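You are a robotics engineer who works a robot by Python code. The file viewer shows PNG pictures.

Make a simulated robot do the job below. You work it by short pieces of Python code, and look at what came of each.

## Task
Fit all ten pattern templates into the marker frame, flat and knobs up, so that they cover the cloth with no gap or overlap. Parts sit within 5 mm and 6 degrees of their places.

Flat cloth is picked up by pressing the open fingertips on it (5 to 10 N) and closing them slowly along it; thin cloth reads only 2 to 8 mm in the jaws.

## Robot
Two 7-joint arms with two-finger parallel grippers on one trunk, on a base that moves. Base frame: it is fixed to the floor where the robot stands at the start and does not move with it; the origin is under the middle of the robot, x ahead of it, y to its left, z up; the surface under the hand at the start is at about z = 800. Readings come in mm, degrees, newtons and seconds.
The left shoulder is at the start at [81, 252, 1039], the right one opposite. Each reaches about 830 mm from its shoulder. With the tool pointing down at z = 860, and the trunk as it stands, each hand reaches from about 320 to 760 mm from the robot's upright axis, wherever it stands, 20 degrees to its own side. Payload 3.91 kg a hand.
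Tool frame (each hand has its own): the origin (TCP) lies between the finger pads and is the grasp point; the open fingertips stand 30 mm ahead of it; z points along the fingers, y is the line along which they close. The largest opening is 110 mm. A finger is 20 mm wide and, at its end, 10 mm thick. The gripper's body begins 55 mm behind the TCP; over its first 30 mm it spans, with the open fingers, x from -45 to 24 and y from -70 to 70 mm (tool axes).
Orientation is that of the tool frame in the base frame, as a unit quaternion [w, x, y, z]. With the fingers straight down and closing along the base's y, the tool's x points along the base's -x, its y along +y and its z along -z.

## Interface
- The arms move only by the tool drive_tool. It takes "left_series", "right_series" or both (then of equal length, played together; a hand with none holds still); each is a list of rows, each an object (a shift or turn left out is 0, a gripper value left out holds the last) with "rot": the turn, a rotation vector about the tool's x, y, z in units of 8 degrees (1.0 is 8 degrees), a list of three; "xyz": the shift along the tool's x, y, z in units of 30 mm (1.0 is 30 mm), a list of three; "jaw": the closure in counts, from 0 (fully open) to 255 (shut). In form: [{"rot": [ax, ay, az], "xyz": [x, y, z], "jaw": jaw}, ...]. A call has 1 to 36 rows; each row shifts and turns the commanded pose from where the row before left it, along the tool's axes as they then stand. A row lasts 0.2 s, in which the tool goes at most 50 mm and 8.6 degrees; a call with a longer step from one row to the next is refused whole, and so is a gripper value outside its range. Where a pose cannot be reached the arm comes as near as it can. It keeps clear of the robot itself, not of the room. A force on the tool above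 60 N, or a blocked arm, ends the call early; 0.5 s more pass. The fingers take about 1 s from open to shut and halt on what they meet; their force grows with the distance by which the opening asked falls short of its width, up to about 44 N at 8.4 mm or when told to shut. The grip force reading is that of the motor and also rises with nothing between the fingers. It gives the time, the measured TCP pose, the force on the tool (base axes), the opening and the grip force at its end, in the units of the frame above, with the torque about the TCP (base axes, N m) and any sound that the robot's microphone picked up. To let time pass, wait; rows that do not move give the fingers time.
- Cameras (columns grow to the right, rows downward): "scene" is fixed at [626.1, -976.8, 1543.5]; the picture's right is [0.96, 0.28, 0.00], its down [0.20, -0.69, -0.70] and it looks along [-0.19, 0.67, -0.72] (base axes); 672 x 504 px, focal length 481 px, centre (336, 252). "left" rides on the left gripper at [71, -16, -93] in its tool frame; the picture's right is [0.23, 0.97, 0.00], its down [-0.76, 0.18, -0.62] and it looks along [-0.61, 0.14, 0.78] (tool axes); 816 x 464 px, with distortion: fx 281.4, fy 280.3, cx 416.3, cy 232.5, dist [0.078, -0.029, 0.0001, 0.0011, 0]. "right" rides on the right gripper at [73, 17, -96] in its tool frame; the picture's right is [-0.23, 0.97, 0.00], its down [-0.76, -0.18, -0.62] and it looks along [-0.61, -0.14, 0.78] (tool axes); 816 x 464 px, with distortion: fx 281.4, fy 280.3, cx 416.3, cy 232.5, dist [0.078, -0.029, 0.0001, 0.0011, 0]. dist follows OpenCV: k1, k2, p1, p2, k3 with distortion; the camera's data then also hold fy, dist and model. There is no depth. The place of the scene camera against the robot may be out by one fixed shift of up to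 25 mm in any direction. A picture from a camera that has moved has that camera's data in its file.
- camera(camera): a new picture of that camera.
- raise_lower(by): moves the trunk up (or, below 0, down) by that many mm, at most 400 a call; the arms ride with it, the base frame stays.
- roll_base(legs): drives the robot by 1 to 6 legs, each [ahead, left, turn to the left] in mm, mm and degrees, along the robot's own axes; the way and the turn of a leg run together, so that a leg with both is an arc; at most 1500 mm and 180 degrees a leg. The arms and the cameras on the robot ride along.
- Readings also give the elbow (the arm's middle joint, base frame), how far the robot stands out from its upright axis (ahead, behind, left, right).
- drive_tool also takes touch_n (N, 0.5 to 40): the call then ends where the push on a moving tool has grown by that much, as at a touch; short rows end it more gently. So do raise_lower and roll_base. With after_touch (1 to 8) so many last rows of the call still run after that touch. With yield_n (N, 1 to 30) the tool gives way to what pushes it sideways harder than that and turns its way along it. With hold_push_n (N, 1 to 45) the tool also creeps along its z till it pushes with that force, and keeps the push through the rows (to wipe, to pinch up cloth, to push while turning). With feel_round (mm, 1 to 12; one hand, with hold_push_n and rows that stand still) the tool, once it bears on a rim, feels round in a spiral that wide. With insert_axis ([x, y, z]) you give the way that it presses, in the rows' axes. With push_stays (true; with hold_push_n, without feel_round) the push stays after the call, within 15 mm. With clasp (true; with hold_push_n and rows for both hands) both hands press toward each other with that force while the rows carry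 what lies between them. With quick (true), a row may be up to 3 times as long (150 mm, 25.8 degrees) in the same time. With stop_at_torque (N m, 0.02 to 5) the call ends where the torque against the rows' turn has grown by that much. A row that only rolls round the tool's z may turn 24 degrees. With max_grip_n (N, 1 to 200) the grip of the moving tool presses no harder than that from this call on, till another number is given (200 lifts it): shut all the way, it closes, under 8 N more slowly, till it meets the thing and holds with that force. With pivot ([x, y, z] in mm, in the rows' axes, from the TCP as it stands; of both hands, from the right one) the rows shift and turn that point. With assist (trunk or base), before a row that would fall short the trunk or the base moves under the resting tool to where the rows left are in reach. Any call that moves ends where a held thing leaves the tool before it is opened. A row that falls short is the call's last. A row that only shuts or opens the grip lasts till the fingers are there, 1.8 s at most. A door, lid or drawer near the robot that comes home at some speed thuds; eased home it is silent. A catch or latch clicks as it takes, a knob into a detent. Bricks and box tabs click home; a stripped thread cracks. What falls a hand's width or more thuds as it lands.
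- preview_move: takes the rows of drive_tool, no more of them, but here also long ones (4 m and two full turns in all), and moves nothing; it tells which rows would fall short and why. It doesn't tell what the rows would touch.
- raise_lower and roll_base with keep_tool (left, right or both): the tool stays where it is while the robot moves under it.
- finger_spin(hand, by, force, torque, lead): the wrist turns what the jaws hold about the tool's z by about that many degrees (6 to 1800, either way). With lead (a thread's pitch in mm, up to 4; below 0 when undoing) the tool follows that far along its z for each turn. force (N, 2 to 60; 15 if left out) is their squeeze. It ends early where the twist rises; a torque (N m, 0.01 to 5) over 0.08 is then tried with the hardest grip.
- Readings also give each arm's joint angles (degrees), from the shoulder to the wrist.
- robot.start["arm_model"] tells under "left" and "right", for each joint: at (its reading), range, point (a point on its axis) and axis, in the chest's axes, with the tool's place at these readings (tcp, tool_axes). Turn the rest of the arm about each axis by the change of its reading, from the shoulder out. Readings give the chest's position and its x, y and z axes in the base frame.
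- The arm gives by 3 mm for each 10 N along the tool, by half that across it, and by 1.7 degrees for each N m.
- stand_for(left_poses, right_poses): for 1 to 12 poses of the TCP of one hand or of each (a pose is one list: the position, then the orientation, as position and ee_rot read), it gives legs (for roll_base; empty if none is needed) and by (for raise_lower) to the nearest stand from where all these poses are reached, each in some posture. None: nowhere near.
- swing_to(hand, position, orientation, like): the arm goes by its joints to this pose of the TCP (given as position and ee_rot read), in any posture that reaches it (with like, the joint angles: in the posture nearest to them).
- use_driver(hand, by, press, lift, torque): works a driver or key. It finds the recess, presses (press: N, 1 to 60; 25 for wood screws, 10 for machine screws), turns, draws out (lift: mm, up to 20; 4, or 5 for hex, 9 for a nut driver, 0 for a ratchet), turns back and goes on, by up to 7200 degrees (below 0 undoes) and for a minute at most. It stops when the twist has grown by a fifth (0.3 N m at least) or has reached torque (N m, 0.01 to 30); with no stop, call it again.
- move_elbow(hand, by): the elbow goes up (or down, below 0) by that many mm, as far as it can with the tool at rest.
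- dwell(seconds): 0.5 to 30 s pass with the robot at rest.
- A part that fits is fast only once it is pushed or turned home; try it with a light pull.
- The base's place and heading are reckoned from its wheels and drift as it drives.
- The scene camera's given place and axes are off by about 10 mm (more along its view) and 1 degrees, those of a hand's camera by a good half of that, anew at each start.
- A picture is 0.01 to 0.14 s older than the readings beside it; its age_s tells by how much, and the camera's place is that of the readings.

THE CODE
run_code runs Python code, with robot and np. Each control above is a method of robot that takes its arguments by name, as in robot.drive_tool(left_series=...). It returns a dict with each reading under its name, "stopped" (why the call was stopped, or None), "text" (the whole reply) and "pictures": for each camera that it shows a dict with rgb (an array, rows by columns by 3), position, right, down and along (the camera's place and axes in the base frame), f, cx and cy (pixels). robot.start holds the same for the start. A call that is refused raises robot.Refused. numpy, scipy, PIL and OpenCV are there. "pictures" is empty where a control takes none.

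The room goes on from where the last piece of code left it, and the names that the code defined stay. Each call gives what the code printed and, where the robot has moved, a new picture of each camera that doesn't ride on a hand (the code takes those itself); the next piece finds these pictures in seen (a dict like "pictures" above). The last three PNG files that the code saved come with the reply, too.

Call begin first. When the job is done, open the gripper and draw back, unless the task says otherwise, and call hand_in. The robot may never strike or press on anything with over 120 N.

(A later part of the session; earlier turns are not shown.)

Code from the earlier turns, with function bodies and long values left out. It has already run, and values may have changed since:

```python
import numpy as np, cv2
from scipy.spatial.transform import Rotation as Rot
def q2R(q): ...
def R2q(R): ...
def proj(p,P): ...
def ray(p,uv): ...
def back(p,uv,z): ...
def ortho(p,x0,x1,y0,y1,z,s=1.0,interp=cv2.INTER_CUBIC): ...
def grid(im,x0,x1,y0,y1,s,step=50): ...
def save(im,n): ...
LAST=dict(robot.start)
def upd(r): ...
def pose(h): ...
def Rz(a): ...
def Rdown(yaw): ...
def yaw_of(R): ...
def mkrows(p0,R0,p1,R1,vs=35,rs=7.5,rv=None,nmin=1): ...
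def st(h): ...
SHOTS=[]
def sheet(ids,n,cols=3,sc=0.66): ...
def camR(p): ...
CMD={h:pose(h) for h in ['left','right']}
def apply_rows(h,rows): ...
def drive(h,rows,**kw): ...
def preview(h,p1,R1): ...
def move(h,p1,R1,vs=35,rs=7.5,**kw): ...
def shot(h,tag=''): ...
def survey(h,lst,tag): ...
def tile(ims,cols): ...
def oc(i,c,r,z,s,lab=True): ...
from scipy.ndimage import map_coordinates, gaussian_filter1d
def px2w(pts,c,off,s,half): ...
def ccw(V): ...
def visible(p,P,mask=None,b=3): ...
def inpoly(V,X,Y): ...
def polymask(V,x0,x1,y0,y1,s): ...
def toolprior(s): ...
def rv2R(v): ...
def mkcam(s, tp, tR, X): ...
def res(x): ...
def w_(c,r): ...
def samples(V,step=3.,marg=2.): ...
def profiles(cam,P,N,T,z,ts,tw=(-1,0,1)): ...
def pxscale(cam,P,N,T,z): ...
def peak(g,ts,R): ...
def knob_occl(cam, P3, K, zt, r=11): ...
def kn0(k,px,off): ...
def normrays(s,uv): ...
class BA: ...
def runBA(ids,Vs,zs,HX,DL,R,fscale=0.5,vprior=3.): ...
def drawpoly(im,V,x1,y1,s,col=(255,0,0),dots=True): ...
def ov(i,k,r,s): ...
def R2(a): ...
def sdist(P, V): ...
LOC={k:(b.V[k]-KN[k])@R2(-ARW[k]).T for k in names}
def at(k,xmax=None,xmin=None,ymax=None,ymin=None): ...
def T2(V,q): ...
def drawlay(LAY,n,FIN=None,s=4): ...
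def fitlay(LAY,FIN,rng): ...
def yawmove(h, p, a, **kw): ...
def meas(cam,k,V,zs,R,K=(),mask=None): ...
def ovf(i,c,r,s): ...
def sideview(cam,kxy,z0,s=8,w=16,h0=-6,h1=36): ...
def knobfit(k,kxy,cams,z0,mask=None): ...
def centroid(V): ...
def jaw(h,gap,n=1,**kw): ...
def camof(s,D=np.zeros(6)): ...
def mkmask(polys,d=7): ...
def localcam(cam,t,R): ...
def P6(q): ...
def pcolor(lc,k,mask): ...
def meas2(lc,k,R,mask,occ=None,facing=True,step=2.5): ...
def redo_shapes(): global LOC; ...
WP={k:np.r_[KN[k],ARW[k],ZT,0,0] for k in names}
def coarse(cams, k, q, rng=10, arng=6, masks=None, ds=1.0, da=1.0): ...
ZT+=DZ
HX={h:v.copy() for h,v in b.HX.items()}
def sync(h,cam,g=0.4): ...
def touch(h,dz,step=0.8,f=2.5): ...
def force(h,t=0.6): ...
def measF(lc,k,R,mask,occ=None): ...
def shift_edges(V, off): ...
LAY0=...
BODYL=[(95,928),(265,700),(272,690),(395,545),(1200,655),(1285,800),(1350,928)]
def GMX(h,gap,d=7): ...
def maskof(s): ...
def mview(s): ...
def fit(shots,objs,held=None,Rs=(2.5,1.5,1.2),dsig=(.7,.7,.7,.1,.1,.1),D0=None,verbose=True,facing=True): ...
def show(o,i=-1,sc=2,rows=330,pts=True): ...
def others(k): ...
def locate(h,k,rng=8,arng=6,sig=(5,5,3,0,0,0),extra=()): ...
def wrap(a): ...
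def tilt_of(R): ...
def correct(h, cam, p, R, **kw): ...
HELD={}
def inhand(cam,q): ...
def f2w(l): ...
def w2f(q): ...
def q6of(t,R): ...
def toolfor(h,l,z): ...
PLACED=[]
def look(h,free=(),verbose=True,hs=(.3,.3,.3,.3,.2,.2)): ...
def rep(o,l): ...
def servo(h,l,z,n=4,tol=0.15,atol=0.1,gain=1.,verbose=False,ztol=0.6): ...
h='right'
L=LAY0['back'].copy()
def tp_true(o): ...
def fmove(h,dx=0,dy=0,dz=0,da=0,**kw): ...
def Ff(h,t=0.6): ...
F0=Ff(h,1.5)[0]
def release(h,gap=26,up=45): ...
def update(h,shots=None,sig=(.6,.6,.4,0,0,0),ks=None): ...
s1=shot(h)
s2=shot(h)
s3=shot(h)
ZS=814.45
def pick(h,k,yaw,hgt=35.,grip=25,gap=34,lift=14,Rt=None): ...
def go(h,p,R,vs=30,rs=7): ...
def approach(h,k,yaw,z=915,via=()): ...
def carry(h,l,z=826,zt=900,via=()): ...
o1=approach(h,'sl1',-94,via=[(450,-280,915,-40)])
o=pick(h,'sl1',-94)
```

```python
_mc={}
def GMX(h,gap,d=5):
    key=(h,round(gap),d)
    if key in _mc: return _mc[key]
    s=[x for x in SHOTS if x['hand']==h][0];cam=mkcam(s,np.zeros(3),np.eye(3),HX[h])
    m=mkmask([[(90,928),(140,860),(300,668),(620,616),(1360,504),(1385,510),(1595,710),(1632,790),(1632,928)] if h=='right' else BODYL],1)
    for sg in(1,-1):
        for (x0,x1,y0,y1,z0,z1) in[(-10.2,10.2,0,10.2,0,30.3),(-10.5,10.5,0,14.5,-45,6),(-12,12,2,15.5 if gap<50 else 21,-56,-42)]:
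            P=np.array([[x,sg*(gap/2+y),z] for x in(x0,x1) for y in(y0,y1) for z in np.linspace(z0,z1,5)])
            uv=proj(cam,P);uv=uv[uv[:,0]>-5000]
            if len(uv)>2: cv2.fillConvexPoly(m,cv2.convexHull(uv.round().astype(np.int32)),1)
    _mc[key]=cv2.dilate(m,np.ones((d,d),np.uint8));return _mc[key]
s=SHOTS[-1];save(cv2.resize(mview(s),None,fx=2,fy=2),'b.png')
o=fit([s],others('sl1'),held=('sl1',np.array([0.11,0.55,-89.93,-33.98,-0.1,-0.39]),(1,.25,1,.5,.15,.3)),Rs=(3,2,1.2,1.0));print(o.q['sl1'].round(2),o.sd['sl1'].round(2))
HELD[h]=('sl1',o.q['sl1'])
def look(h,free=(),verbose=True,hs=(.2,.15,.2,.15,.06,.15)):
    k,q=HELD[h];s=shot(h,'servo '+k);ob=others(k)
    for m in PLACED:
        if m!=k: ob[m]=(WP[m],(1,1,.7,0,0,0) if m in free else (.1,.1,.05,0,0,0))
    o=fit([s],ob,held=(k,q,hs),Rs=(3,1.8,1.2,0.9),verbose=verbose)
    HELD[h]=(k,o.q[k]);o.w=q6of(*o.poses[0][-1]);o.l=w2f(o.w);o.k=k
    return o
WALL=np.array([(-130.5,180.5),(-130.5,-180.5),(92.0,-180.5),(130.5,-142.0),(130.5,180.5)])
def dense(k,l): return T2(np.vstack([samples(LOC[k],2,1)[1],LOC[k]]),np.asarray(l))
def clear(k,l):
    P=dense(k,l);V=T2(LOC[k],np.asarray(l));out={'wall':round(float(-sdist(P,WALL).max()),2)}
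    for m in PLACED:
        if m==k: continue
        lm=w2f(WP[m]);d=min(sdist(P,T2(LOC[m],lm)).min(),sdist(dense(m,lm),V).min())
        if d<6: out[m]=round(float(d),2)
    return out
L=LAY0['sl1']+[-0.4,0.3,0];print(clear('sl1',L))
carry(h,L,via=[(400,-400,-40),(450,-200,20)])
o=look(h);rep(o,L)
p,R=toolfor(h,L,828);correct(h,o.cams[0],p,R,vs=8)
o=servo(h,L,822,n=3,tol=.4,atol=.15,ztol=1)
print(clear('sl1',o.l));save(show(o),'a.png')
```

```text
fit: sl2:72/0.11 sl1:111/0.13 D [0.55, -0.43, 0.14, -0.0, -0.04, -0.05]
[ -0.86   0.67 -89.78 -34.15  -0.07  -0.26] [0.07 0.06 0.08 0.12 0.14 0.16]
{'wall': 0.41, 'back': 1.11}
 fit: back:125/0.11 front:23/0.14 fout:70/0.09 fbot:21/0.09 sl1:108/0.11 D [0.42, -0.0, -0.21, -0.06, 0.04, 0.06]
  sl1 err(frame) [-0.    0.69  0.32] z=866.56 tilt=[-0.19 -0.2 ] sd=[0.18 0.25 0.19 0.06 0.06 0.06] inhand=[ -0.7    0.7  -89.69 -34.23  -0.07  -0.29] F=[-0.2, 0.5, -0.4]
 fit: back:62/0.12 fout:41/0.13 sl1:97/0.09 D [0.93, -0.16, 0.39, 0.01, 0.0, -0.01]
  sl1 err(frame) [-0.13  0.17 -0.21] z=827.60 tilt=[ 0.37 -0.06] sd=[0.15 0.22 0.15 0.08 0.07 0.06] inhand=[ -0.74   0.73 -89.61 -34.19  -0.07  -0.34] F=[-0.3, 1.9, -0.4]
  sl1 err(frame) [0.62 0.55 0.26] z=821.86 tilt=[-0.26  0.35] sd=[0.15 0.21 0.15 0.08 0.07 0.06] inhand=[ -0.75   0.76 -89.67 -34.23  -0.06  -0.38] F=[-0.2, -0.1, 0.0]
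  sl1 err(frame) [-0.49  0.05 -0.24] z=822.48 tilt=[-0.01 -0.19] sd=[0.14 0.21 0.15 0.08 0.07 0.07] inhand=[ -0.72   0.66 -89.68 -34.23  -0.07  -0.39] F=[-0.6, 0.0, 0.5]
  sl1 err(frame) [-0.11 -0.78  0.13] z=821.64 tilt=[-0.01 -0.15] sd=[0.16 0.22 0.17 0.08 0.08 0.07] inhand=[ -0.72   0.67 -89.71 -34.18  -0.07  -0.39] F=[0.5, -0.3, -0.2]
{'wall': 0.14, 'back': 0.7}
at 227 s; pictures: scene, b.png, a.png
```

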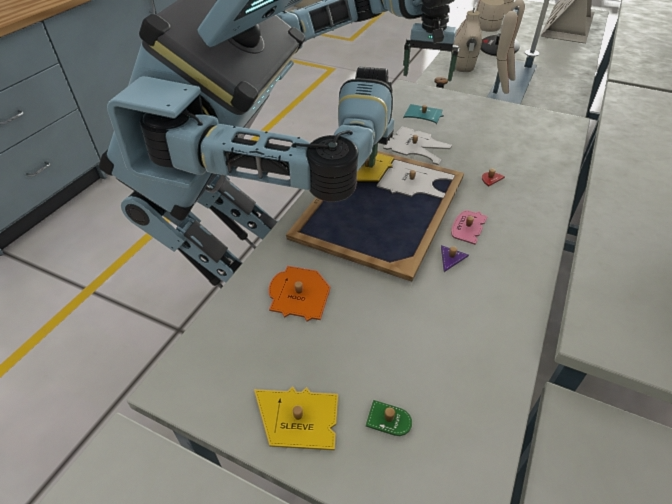

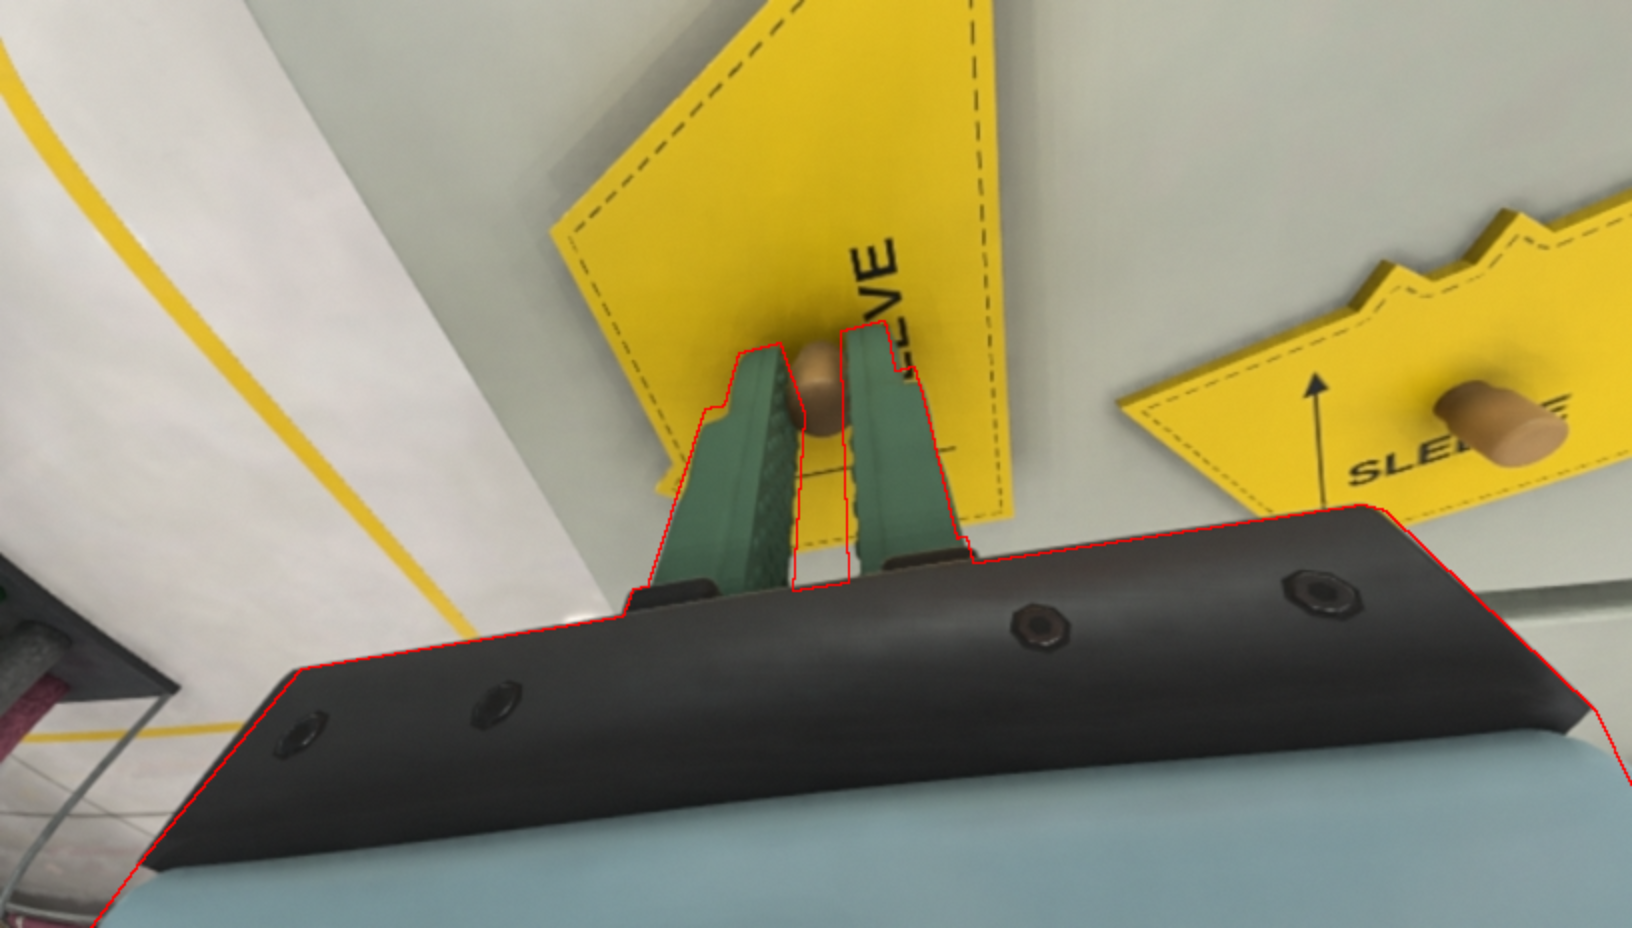

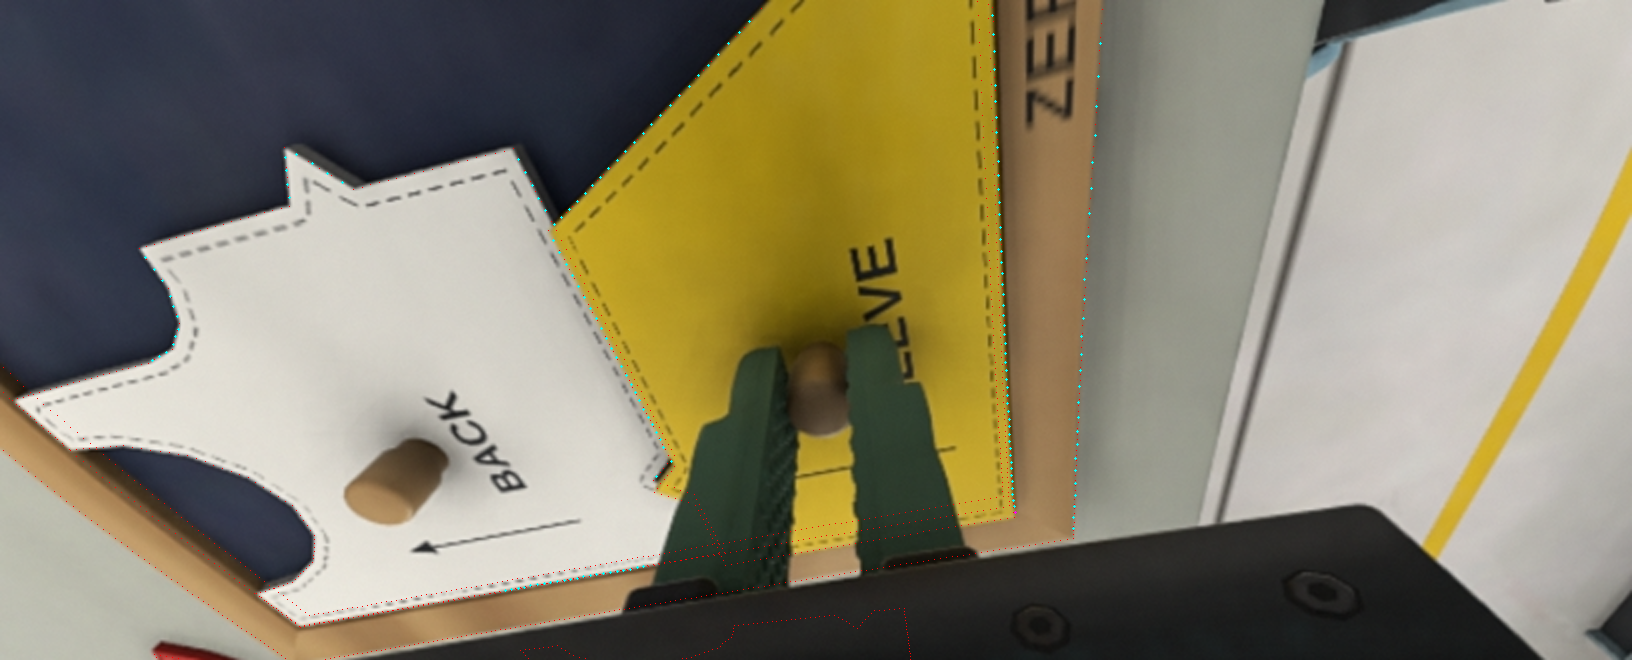

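```python
import types
def patch(fn,old,new):
    c=fn.__code__;fn.__code__=c.replace(co_consts=tuple(new if (type(x)==float and x==old) else x for x in c.co_consts));print(fn.__name__,[x for x in fn.__code__.co_consts if type(x)==float])
def meas2(lc,k,R,mask,occ=None,facing=True,step=2.5):
    V=LOC[k]
    j,P,N,T=samples(V,step=step,marg=2)
    H=lc['position'][2];fac=((lc['position'][:2]-P)*N).sum(1)/H
    P3=np.c_[P,np.zeros(len(P))]
    ok=(fac<0.03)
    if facing: ok|=fac>0.25
    ok&=visible(lc,P3,mask,b=5)&visible(lc,np.c_[P+N*(R+1),P3[:,2]],mask,b=2)&visible(lc,np.c_[P-N*(R+1),P3[:,2]],mask,b=2)
    ok&=np.linalg.norm(P-lc['position'][:2],axis=1)<1.9*H
    ok&=~knob_occl(lc,P3,[np.zeros(2)],0,10)
    if occ is not None and ok.any(): ok[ok]=~occ(P3[ok])
    if ok.sum()<3: return None
    j,P,N,T,fac=j[ok],P[ok],N[ok],T[ok],fac[ok]
    sc=pxscale(lc,P,N,T,0.)
    ts=np.arange(-R-2.1,R+2.11,0.15);pr=profiles(lc,P,N,T,0.,ts)
    # local inner colour: median over a band inside the edge
    col=np.median(profiles(lc,P,N,T,0.,np.array([-1.5,-4.5,-5,-5.5,-6.,-6.5,-7])-max(R-1.5,0)*.5),1);c0=pcolor(lc,k,mask)
    col=np.where((np.linalg.norm(col-c0,axis=1)<45)[:,None],col,c0)
    D=np.linalg.norm(pr-col[:,None],axis=2)
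    g=gaussian_filter1d(D,1.3,axis=1,order=1)/0.15
    inr=np.abs(ts)<=R;gm=(g*inr).max(1)
    lm=np.zeros_like(g,bool);lm[:,1:-1]=(g[:,1:-1]>=g[:,:-2])&(g[:,1:-1]>g[:,2:])
    cand=lm&inr&(g>gm[:,None]*(0.45 if R<=1.6 else 0.999))
    i=np.clip(cand.argmax(1),1,len(ts)-2);n=np.arange(len(P));a,bb,c=g[n,i-1],g[n,i],g[n,i+1]
    t=ts[i]+np.clip(0.5*(a-c)/np.minimum(a-2*bb+c,-1e-6),-1,1)*0.15
    ok=cand.any(1)&(bb/sc>6)&(sc>0.7)
    ok&=D[n,np.clip(i-np.ceil(1.8/sc/0.15).astype(int),0,None)]<60
    if ok.sum()<3: return None
    uv=proj(lc,np.c_[P+N*t[:,None],np.zeros(len(P))])
    return dict(P=P[ok],N=N[ok],nr=np.c_[normrays(lc,uv[ok]),np.ones(ok.sum())],sc=sc[ok],uv=uv[ok],w=np.where(fac[ok]>0.1,0.5,1.0),fac=fac[ok],t=t[ok],j=j[ok])
def nudge(h,o,L,gain=0.4,dz=0.,**kw):
    p,R=toolfor(h,L,o.w[3]);c=o.cams[0];cp,cR=CMD[h];d=gain*(p-c['tp']);d[2]=dz
    return move(h,cp+d,rv2R(gain*Rot.from_matrix(R@c['tR'].T).as_rotvec(degrees=True))@cR,**kw)
def lowest(o):
    t,R=o.poses[0][-1];return (np.c_[LOC[o.k],np.full(len(LOC[o.k]),-4.4)]@R.T+t)[:,2].min()
def insert(h,L,need=0.4,wneed=-0.5,nmax=16):
    k=HELD[h][0]
    for it in range(nmax):
        o=look(h,verbose=it==0);rep(o,L);cl=clear(k,o.l);z=o.w[3];print('     clear',cl,'low',round(lowest(o),2))
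        good=cl['wall']>wneed and all(v>need for m,v in cl.items() if m!='wall')
        if z<817.8: break
        if LAST[h+'_wrist_force'][2]>2.8: nudge(h,o,L,0.5,1.5,vs=1.5);continue
        if z>821.2: nudge(h,o,L,0.4,max(820.2-z,-4),vs=1.5)
        elif good:
            r=touch(h,z-816.5,0.7,2.5)
            if r['stopped']: print('     touched')
        else: nudge(h,o,L,0.45,np.clip(820.3-z,-1,1.5)*0.6)
    else: print('not in');return o
    if z>ZS+0.3:
        r=touch(h,z-ZS+2.0,0.5,2.2);print('     seat touch:',bool(r['stopped']))
        o=look(h);rep(o,L);print('     clear',clear(k,o.l))
    return o
o=insert(h,L);print(Ff(h));save(show(o),'a.png')
```

```text
fit: back:116/0.13 fout:27/0.08 sl1:104/0.09 D [-0.04, -0.28, -0.06, -0.03, -0.01, -0.0]
  sl1 err(frame) [-0.11 -0.78  0.08] z=821.59 tilt=[ 0.   -0.14] sd=[0.14 0.21 0.16 0.07 0.06 0.06] inhand=[ -0.71   0.65 -89.76 -34.24  -0.06  -0.41] F=[0.5, -0.3, -0.2]
     clear {'wall': 0.21, 'back': 0.65} low 817.05
  sl1 err(frame) [-0.16 -0.52  0.13] z=820.06 tilt=[ 0.04 -0.17] sd=[0.14 0.21 0.15 0.07 0.06 0.06] inhand=[ -0.72   0.67 -89.78 -34.22  -0.05  -0.45] F=[0.9, 0.4, -1.2]
     clear {'wall': 0.1, 'back': 0.93} low 815.44
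  sl1 err(frame) [-0.1  -0.3   0.16] z=816.42 tilt=[ 0.01 -0.17] sd=[0.12 0.21 0.15 0.07 0.05 0.06] inhand=[ -0.7    0.65 -89.69 -34.12  -0.06  -0.44] F=[-0.3, 0.5, -0.9]
     clear {'wall': 0.13, 'back': 1.09} low 811.83
     seat touch: True
 fit: back:131/0.11 fout:27/0.11 sl1:109/0.08 D [0.5, -0.33, -0.61, -0.08, -0.02, 0.03]
  sl1 err(frame) [ 0.43 -1.06  0.18] z=814.74 tilt=[ 0.05 -0.16] sd=[0.11 0.21 0.14 0.07 0.05 0.06] inhand=[ -0.68   0.61 -89.7  -34.03  -0.06  -0.44] F=[0.6, 0.5, 0.3]
     clear {'wall': 0.63, 'back': 0.19}
(array([ 0.3, -0.7,  0.3]), array([-0.01, -0.02, -0.01]))
at 232 s; pictures: scene, a.png
```

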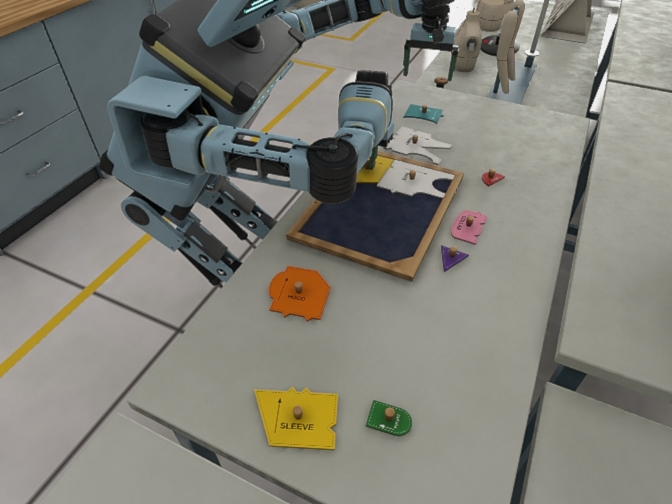

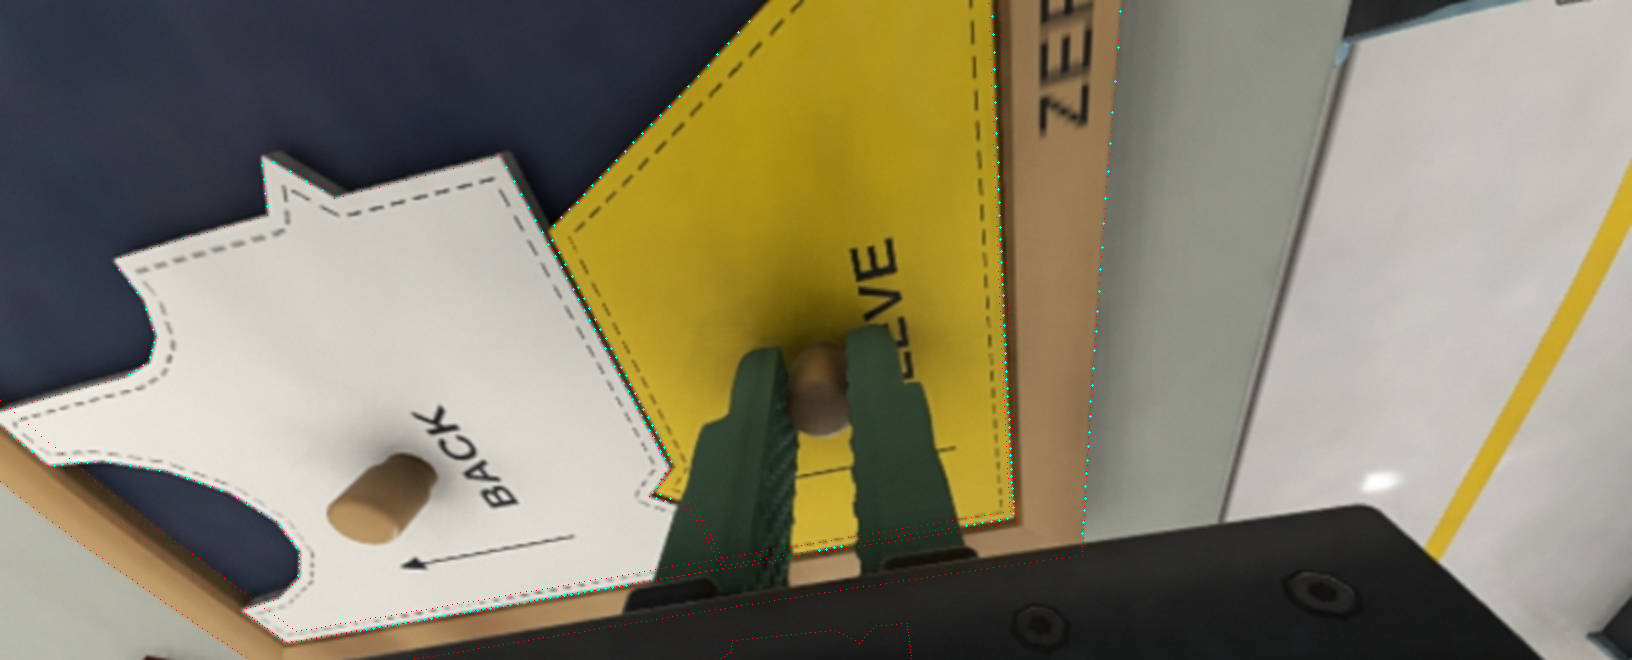

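```python
def slide(h,L,tol=0.2,atol=0.1,n=6,gain=0.7,fmax=4):
    for it in range(n+1):
        o=look(h,verbose=False);e=rep(o,L);F=Ff(h,0.5)[0];print('     clear',clear(o.k,o.l),'F',F)
        if (np.abs(e[:2]).max()<tol and abs(e[2])<atol) or it==n or np.abs(F[:2]).max()>fmax: break
        fmove(h,-gain*e[0],-gain*e[1],0,-gain*e[2])
    return o
L=LAY0['sl1']+[-0.8,0.85,0]
o=slide(h,L,tol=.25,atol=.12)
o=release(h)
jaw(h,110);s1=shot(h);move(h,CMD[h][0]+[20,-20,30],Rdown(20));s2=shot(h)
o=update(h,[s1,s2])
save(np.vstack([show(o,0),show(o,1)]),'a.png')
```

```text
sl1 err(frame) [ 0.83 -1.62  0.18] z=814.77 tilt=[ 0.04 -0.16] sd=[0.11 0.21 0.14 0.07 0.05 0.06] inhand=[ -0.68   0.6  -89.71 -33.99  -0.06  -0.43] F=[0.2, -0.7, 0.3]
     clear {'wall': 0.64, 'back': 0.18} F [-0.8 -0.2  0.5]
  sl1 err(frame) [ 0.5  -0.74  0.15] z=814.80 tilt=[ 0.01 -0.15] sd=[0.11 0.21 0.14 0.07 0.05 0.06] inhand=[ -0.65   0.57 -89.72 -33.99  -0.06  -0.44] F=[0.1, 0.7, -0.7]
     clear {'wall': 0.33, 'back': 1.04} F [ 0.3 -0.5 -0.2]
  sl1 err(frame) [ 0.04 -0.39 -0.17] z=815.28 tilt=[-0.16 -0.14] sd=[0.11 0.2  0.14 0.07 0.05 0.06] inhand=[ -0.67   0.58 -89.67 -33.99  -0.06  -0.44] F=[0.1, -3.1, -1.1]
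     clear {'wall': 0.04, 'back': 1.3} F [ 0.8 -3.4 -1.5]
  sl1 err(frame) [-0.14 -0.23 -0.07] z=814.89 tilt=[ 0.09 -0.06] sd=[0.11 0.21 0.14 0.07 0.05 0.06] inhand=[ -0.69   0.6  -89.63 -33.99  -0.06  -0.45] F=[0.5, -3.3, -1.7]
     clear {'wall': -0.06, 'back': 1.64} F [ 0.4 -2.1 -0.7]
 fit: back:124/0.10 fout:27/0.08 sl1:46/0.05 D [-0.59, -0.24, -0.29, -0.04, 0.07, 0.04]
released sl1 moved by [-0.05 -0.08  0.03] z,tilt [814.81   0.08   0.05] gap 25.6
 fit: back:267/0.12 sl1:176/0.09 front:102/0.16 fout:112/0.12 fbot:27/0.09 yoke:24/0.24 D [-0.04, 0.59, -0.68, 0.09, 0.0, -0.09]
  back: off nominal [ 0.65  0.97 -0.  ] change [-0.07  0.21  0.03] sd [0.11 0.15 0.07] 
  sl1: off nominal [-0.83  0.96  0.  ] change [0.19 0.4  0.04] sd [0.12 0.14 0.08]
at 242 s; pictures: scene, a.png
```

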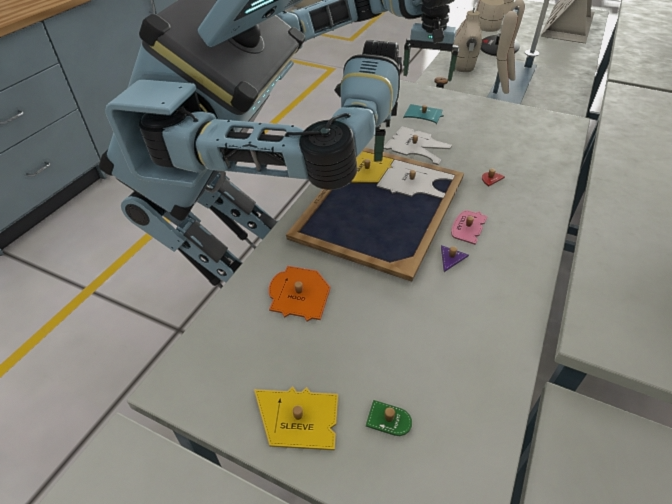

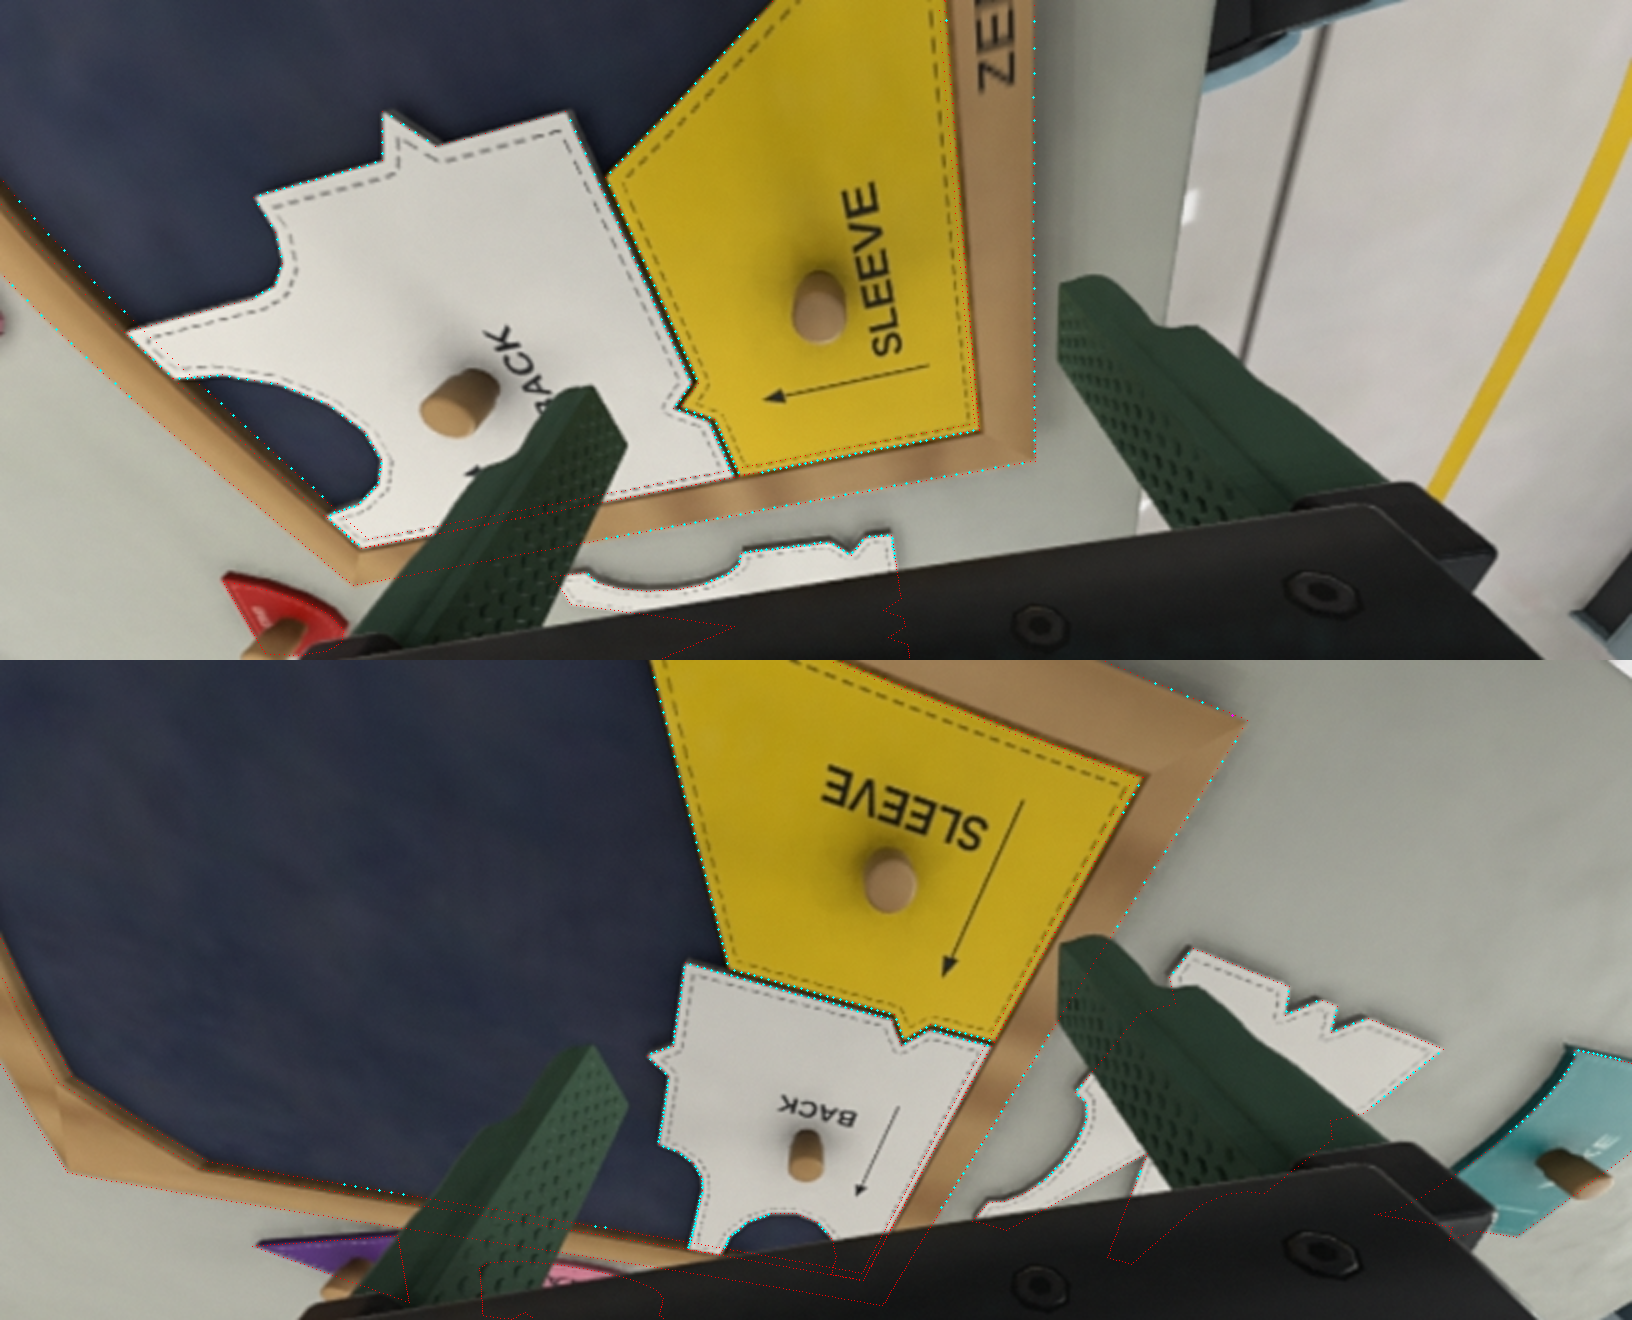

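```python
go('right',[450,-150,930],Rdown(0));go('right',[470,-520,940],Rdown(0))
h='left'
CMD[h]=(toolprior(shot(h))[0],CMD[h][1])
o1=approach(h,'front',56)
o=pick(h,'front',56)
save(np.vstack([show(o1),show(o)]),'a.png')
```

```text
fit: yoke:19/0.23 facing:35/0.14 fout:3/0.29 front:162/0.12 D [-0.4, -0.46, 0.24, -0.02, -0.0, -0.02]
front was [515.72, 227.68, -13.5, 804.51, 0.0, 0.0] now [515.69, 227.73, -13.51, 804.51, 0.0, 0.0] score 12621
 fit: yoke:29/0.23 facing:20/0.26 front:179/0.11 D [-0.28, 0.64, -0.09, 0.02, -0.02, 0.08]
front was [515.69, 227.73, -13.51, 804.51, 0.0, 0.0] now [515.77, 227.79, -13.56, 804.51, 0.0, 0.0] score 11110
 fit: front:177/0.10 D [-0.11, 0.07, 0.14, 0.01, -0.02, 0.0]
pregrasp err [0.55 2.08 0.94] ang 0.23
 fit: yoke:4/0.56 front:178/0.09 D [-0.05, -0.08, 0.09, 0.01, -0.0, 0.01]
pregrasp err [0.12 0.85 0.78] ang 0.3
left p=[515.3 227.1 838.5] yaw=56.10 tilt=0.26 F=[0.4, -0.1, 0.7] T=[0.02, 0.02, 0.0] gap=14.6 gf=22.4 q=[116, 46, -83, 105, 85, -94, 114] stop=None
 fit: yoke:16/0.24 facing:8/0.41 front:188/0.10 D [0.24, 0.24, -0.08, 0.02, 0.01, -0.01]
in hand [  0.27   0.56 -69.65 -34.66  -0.21   0.22] sd [0.09 0.09 0.07 0.13 0.11 0.11] expected [  0.65   0.3  -69.63 -34.22  -0.18   0.21]
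left p=[514.6 227.3 853.9] yaw=56.10 tilt=0.16 F=[0.5, -0.5, -0.3] T=[0.01, 0.0, 0.01] gap=14.6 gf=22.2 q=[117, 46, -82, 105, 87, -95, 115] stop=None
at 255 s; pictures: scene, a.png
```

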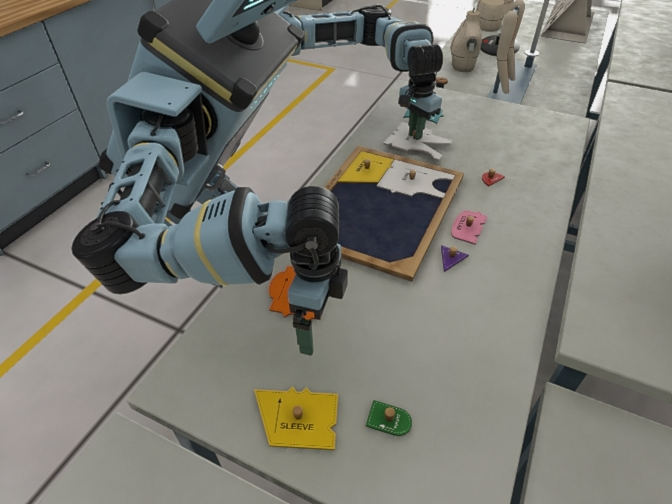

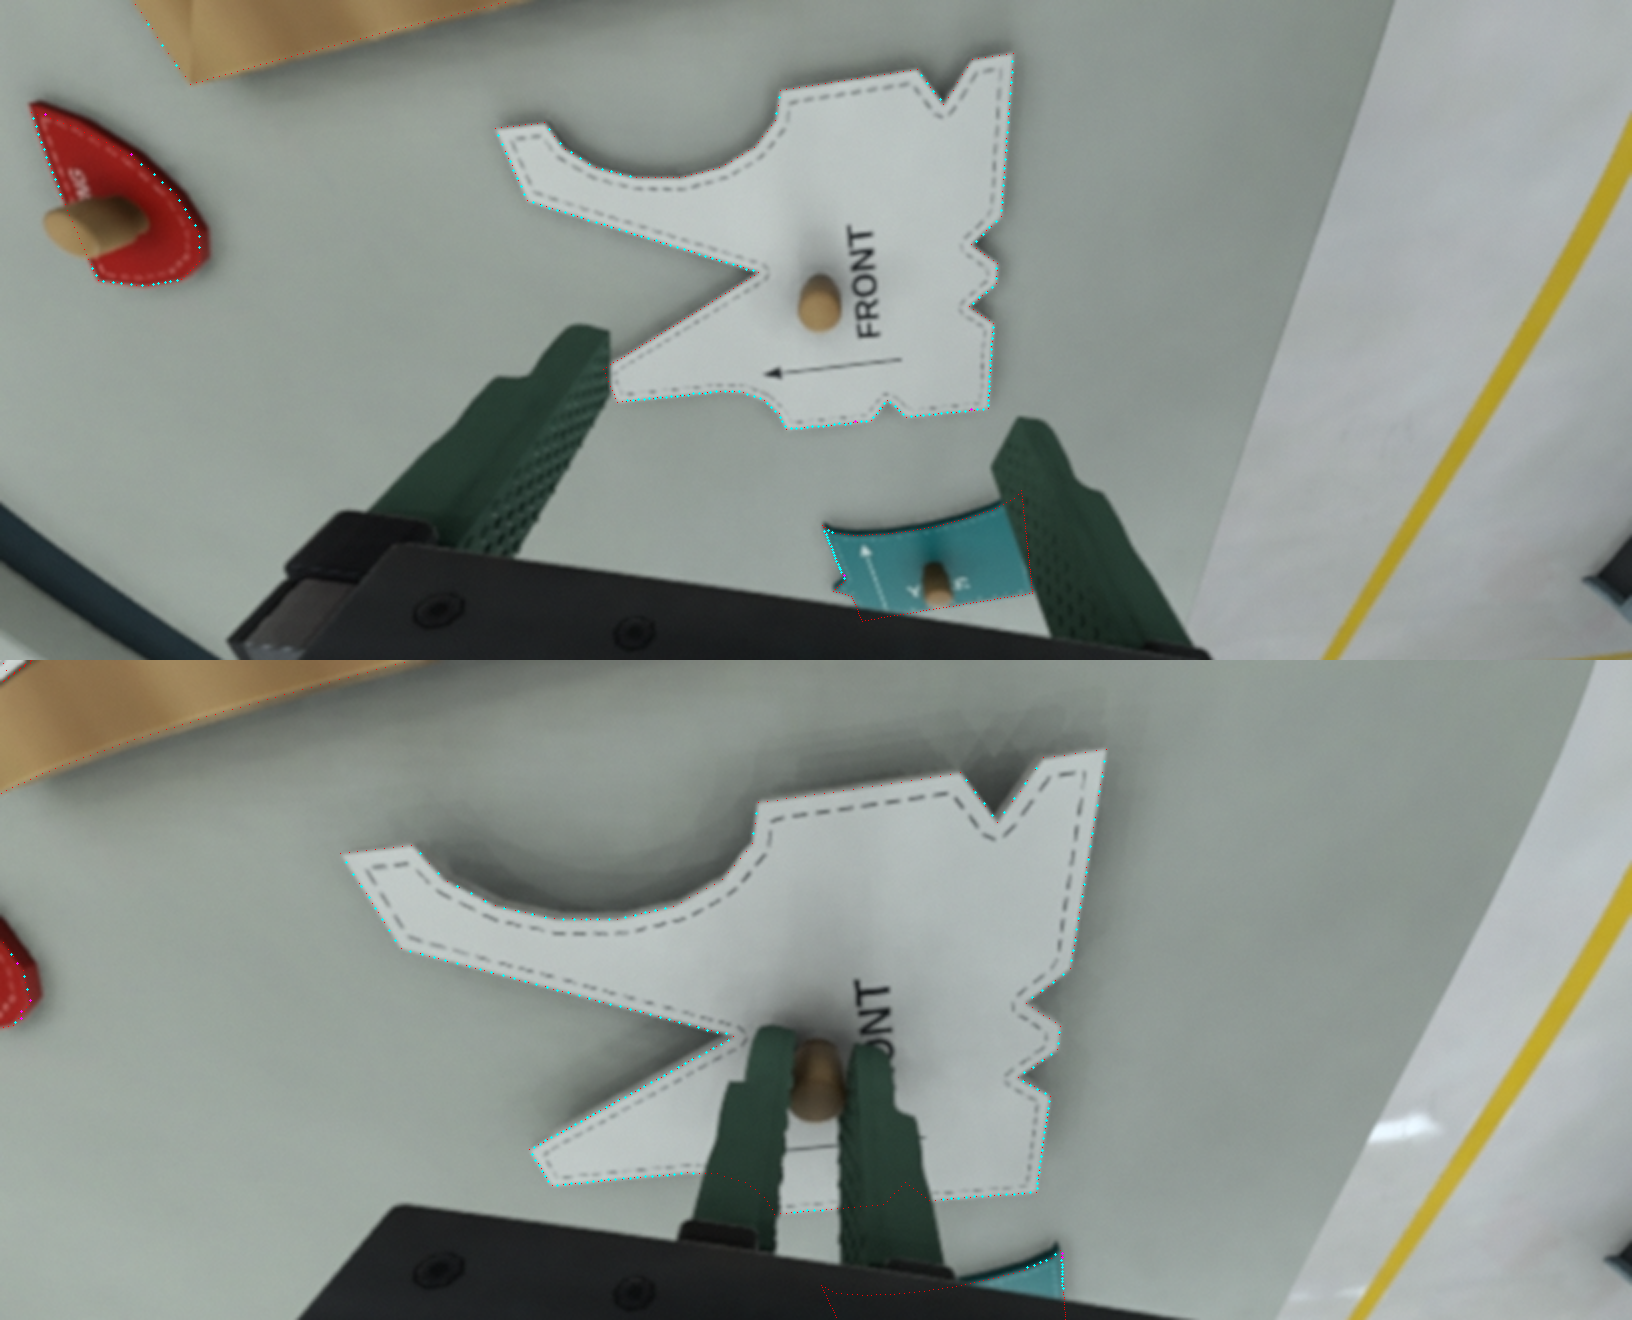

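```python
L=LAY0['front']+[-0.4,-1.5,0];print(clear('front',L))
carry(h,L)
o=look(h);rep(o,L)
p,R=toolfor(h,L,828);print(preview(h,p-[0,0,14],R));correct(h,o.cams[0],p,R,vs=8)
o=insert(h,L,need=0.7);print(Ff(h),st(h));save(show(o),'a.png')
```

```text
{'wall': 1.26, 'back': 1.52}
 fit: back:33/0.29 sl1:86/0.32 gusset:53/0.11 collar:94/0.18 fout:68/0.12 fbot:43/0.23 front:177/0.15 D [-0.68, -0.47, 0.31, -0.02, -0.03, 0.07]
  front err(frame) [ 0.26 -0.29 -0.03] z=865.07 tilt=[-0.   0.1] sd=[0.17 0.17 0.07 0.05 0.04 0.04] inhand=[  0.22   0.61 -69.6  -34.53  -0.22   0.28] F=[-0.3, 0.1, -0.8]
every row is in reach
 fit: back:22/0.16 sl1:104/0.31 gusset:47/0.14 collar:78/0.15 fout:57/0.10 fbot:44/0.32 front:181/0.15 D [-0.06, 0.08, 1.08, -0.05, -0.04, 0.04]
  front err(frame) [ 0.09  0.33 -0.06] z=828.56 tilt=[-0.1   0.11] sd=[0.14 0.14 0.06 0.05 0.04 0.04] inhand=[  0.14   0.59 -69.59 -34.4   -0.21   0.27] F=[-0.4, 0.3, -1.4]
     clear {'wall': 1.12, 'back': 1.43} low 823.91
  front err(frame) [-0.08  0.17  0.37] z=824.41 tilt=[ 0.04 -0.31] sd=[0.14 0.13 0.06 0.05 0.04 0.03] inhand=[  0.12   0.57 -69.58 -34.34  -0.19   0.26] F=[-0.2, 0.0, -1.2]
     clear {'wall': 1.05, 'back': 1.09} low 819.56
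  front err(frame) [-0.39  1.07  0.23] z=820.80 tilt=[ 0.02 -0.12] sd=[0.14 0.13 0.06 0.05 0.04 0.03] inhand=[  0.1    0.55 -69.58 -34.31  -0.17   0.25] F=[0.2, -0.3, -0.7]
     clear {'wall': 1.51, 'back': 0.37} low 816.22
  front err(frame) [0.12 0.52 0.28] z=820.12 tilt=[-0.01 -0.08] sd=[0.14 0.13 0.06 0.05 0.04 0.04] inhand=[  0.07   0.53 -69.56 -34.3   -0.17   0.29] F=[0.1, 0.1, -0.9]
     clear {'wall': 0.95, 'back': 1.09} low 815.61
  front err(frame) [ 0.05 -1.03  0.31] z=817.08 tilt=[-0.   -0.04] sd=[0.14 0.13 0.06 0.05 0.03 0.03] inhand=[  0.06   0.52 -69.54 -34.33  -0.16   0.33] F=[0.1, -0.1, -2.0]
     clear {'wall': 0.98, 'back': 2.0} low 812.62
     seat touch: True
 fit: back:38/0.23 sl1:88/0.20 gusset:40/0.21 collar:72/0.16 fout:42/0.12 fbot:44/0.35 front:188/0.17 D [-0.29, 0.33, -0.6, -0.02, -0.08, 0.07]
  front err(frame) [-0.82 -0.11  0.23] z=814.71 tilt=[-0.05 -0.06] sd=[0.14 0.13 0.06 0.06 0.03 0.03] inhand=[  0.07   0.55 -69.57 -34.31  -0.14   0.36] F=[-0.2, -0.4, -0.2]
     clear {'wall': 1.94, 'back': 0.79}
(array([-0.6,  0.3,  0.4]), array([-0.02, -0.02, -0.01])) left p=[511.9 -87.3 849.4] yaw=60.16 tilt=0.32 F=[-0.5, 0.4, 0.4] T=[-0.02, -0.02, -0.01] gap=14.6 gf=22.0 q=[120, -3, -85, 73, 85, -94, 136] stop=None
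at 267 s; pictures: scene, a.png
```

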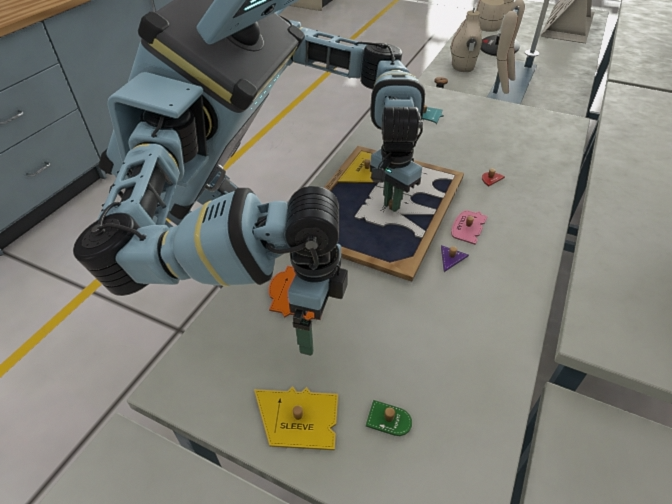

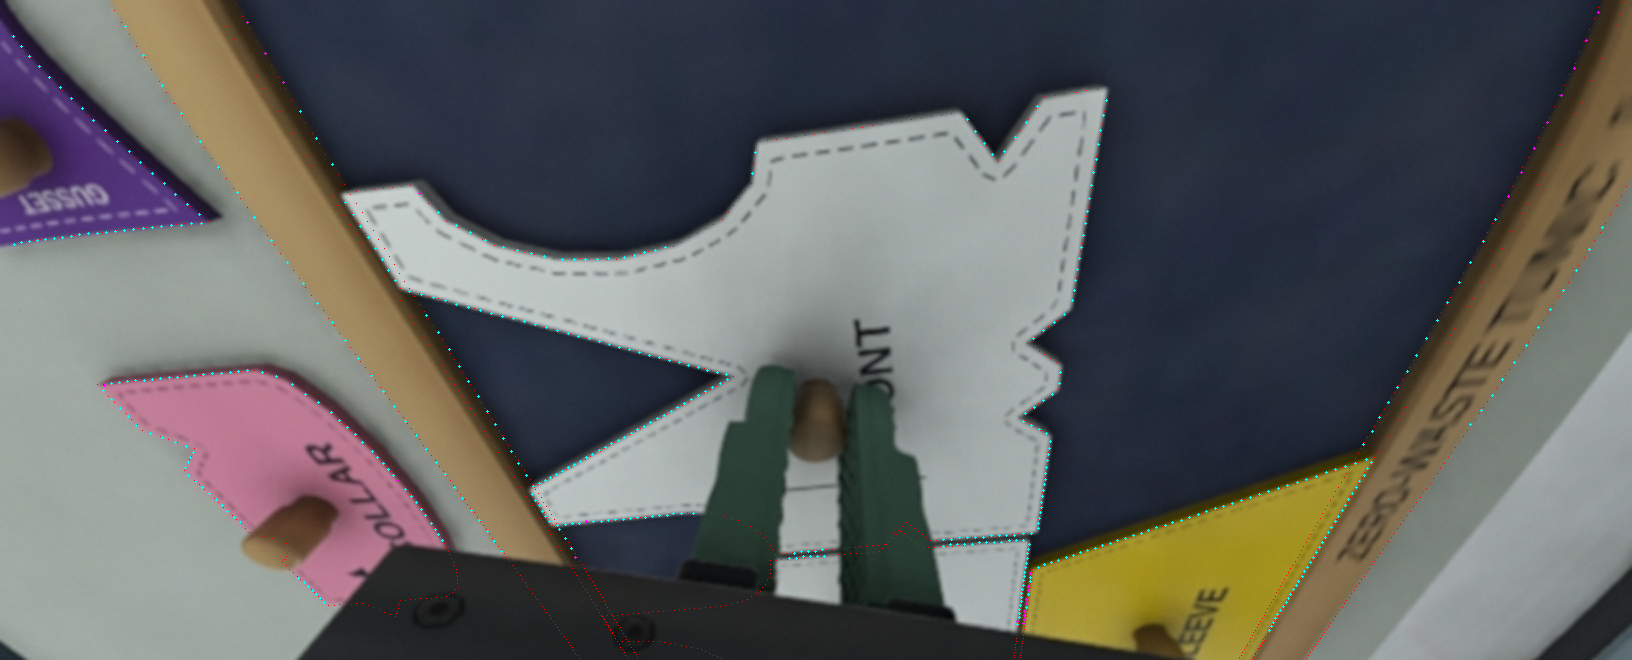

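```python
L=LAY0['front']+[0.85,0.1,0]
o=slide(h,L,tol=.25,atol=.1,n=8,gain=.6)
```

```text
front err(frame) [-2.02 -1.74  0.24] z=814.69 tilt=[-0.08 -0.04] sd=[0.14 0.13 0.06 0.06 0.04 0.03] inhand=[  0.08   0.54 -69.56 -34.31  -0.13   0.39] F=[-0.5, 0.4, 0.4]
     clear {'wall': 1.88, 'back': 0.85} F [-0.3  0.2  0. ]
  front err(frame) [-0.28 -0.95 -0.08] z=814.94 tilt=[-0.06  0.03] sd=[0.14 0.12 0.06 0.06 0.04 0.03] inhand=[  0.07   0.54 -69.54 -34.3   -0.12   0.42] F=[-0.9, 0.0, -1.1]
     clear {'wall': 0.22, 'back': 1.92} F [ 0.6 -0.1 -0.8]
  front err(frame) [-0.22 -1.04 -0.15] z=815.34 tilt=[-0.11  0.03] sd=[0.14 0.13 0.06 0.05 0.04 0.03] inhand=[  0.04   0.53 -69.51 -34.32  -0.12   0.47] F=[-0.7, 0.6, -1.8]
     clear {'wall': 0.12, 'back': 2.03} F [ 0.   0.3 -1.4]
  front err(frame) [-0.59 -0.43 -0.15] z=815.19 tilt=[-0.18  0.01] sd=[0.14 0.13 0.06 0.05 0.04 0.04] inhand=[  0.04   0.53 -69.49 -34.34  -0.12   0.51] F=[0.0, 0.4, -0.8]
     clear {'wall': 0.5, 'back': 1.39} F [ 0.4  0.3 -1.3]
  front err(frame) [-0.35 -0.23  0.07] z=814.91 tilt=[-0.21  0.05] sd=[0.13 0.13 0.06 0.05 0.03 0.04] inhand=[  0.05   0.55 -69.49 -34.36  -0.12   0.52] F=[-0.3, 0.4, -1.3]
     clear {'wall': 0.38, 'back': 1.29} F [-1.3  0.5  0. ]
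  front err(frame) [-0.15  0.18  0.08] z=815.17 tilt=[-0.26  0.18] sd=[0.13 0.13 0.06 0.05 0.03 0.04] inhand=[  0.03   0.55 -69.56 -34.38  -0.12   0.57] F=[-3.9, 0.2, -0.3]
     clear {'wall': 0.17, 'back': 1.18} F [-3.  -0.7 -0.2]
at 272 s; pictures: scene
```

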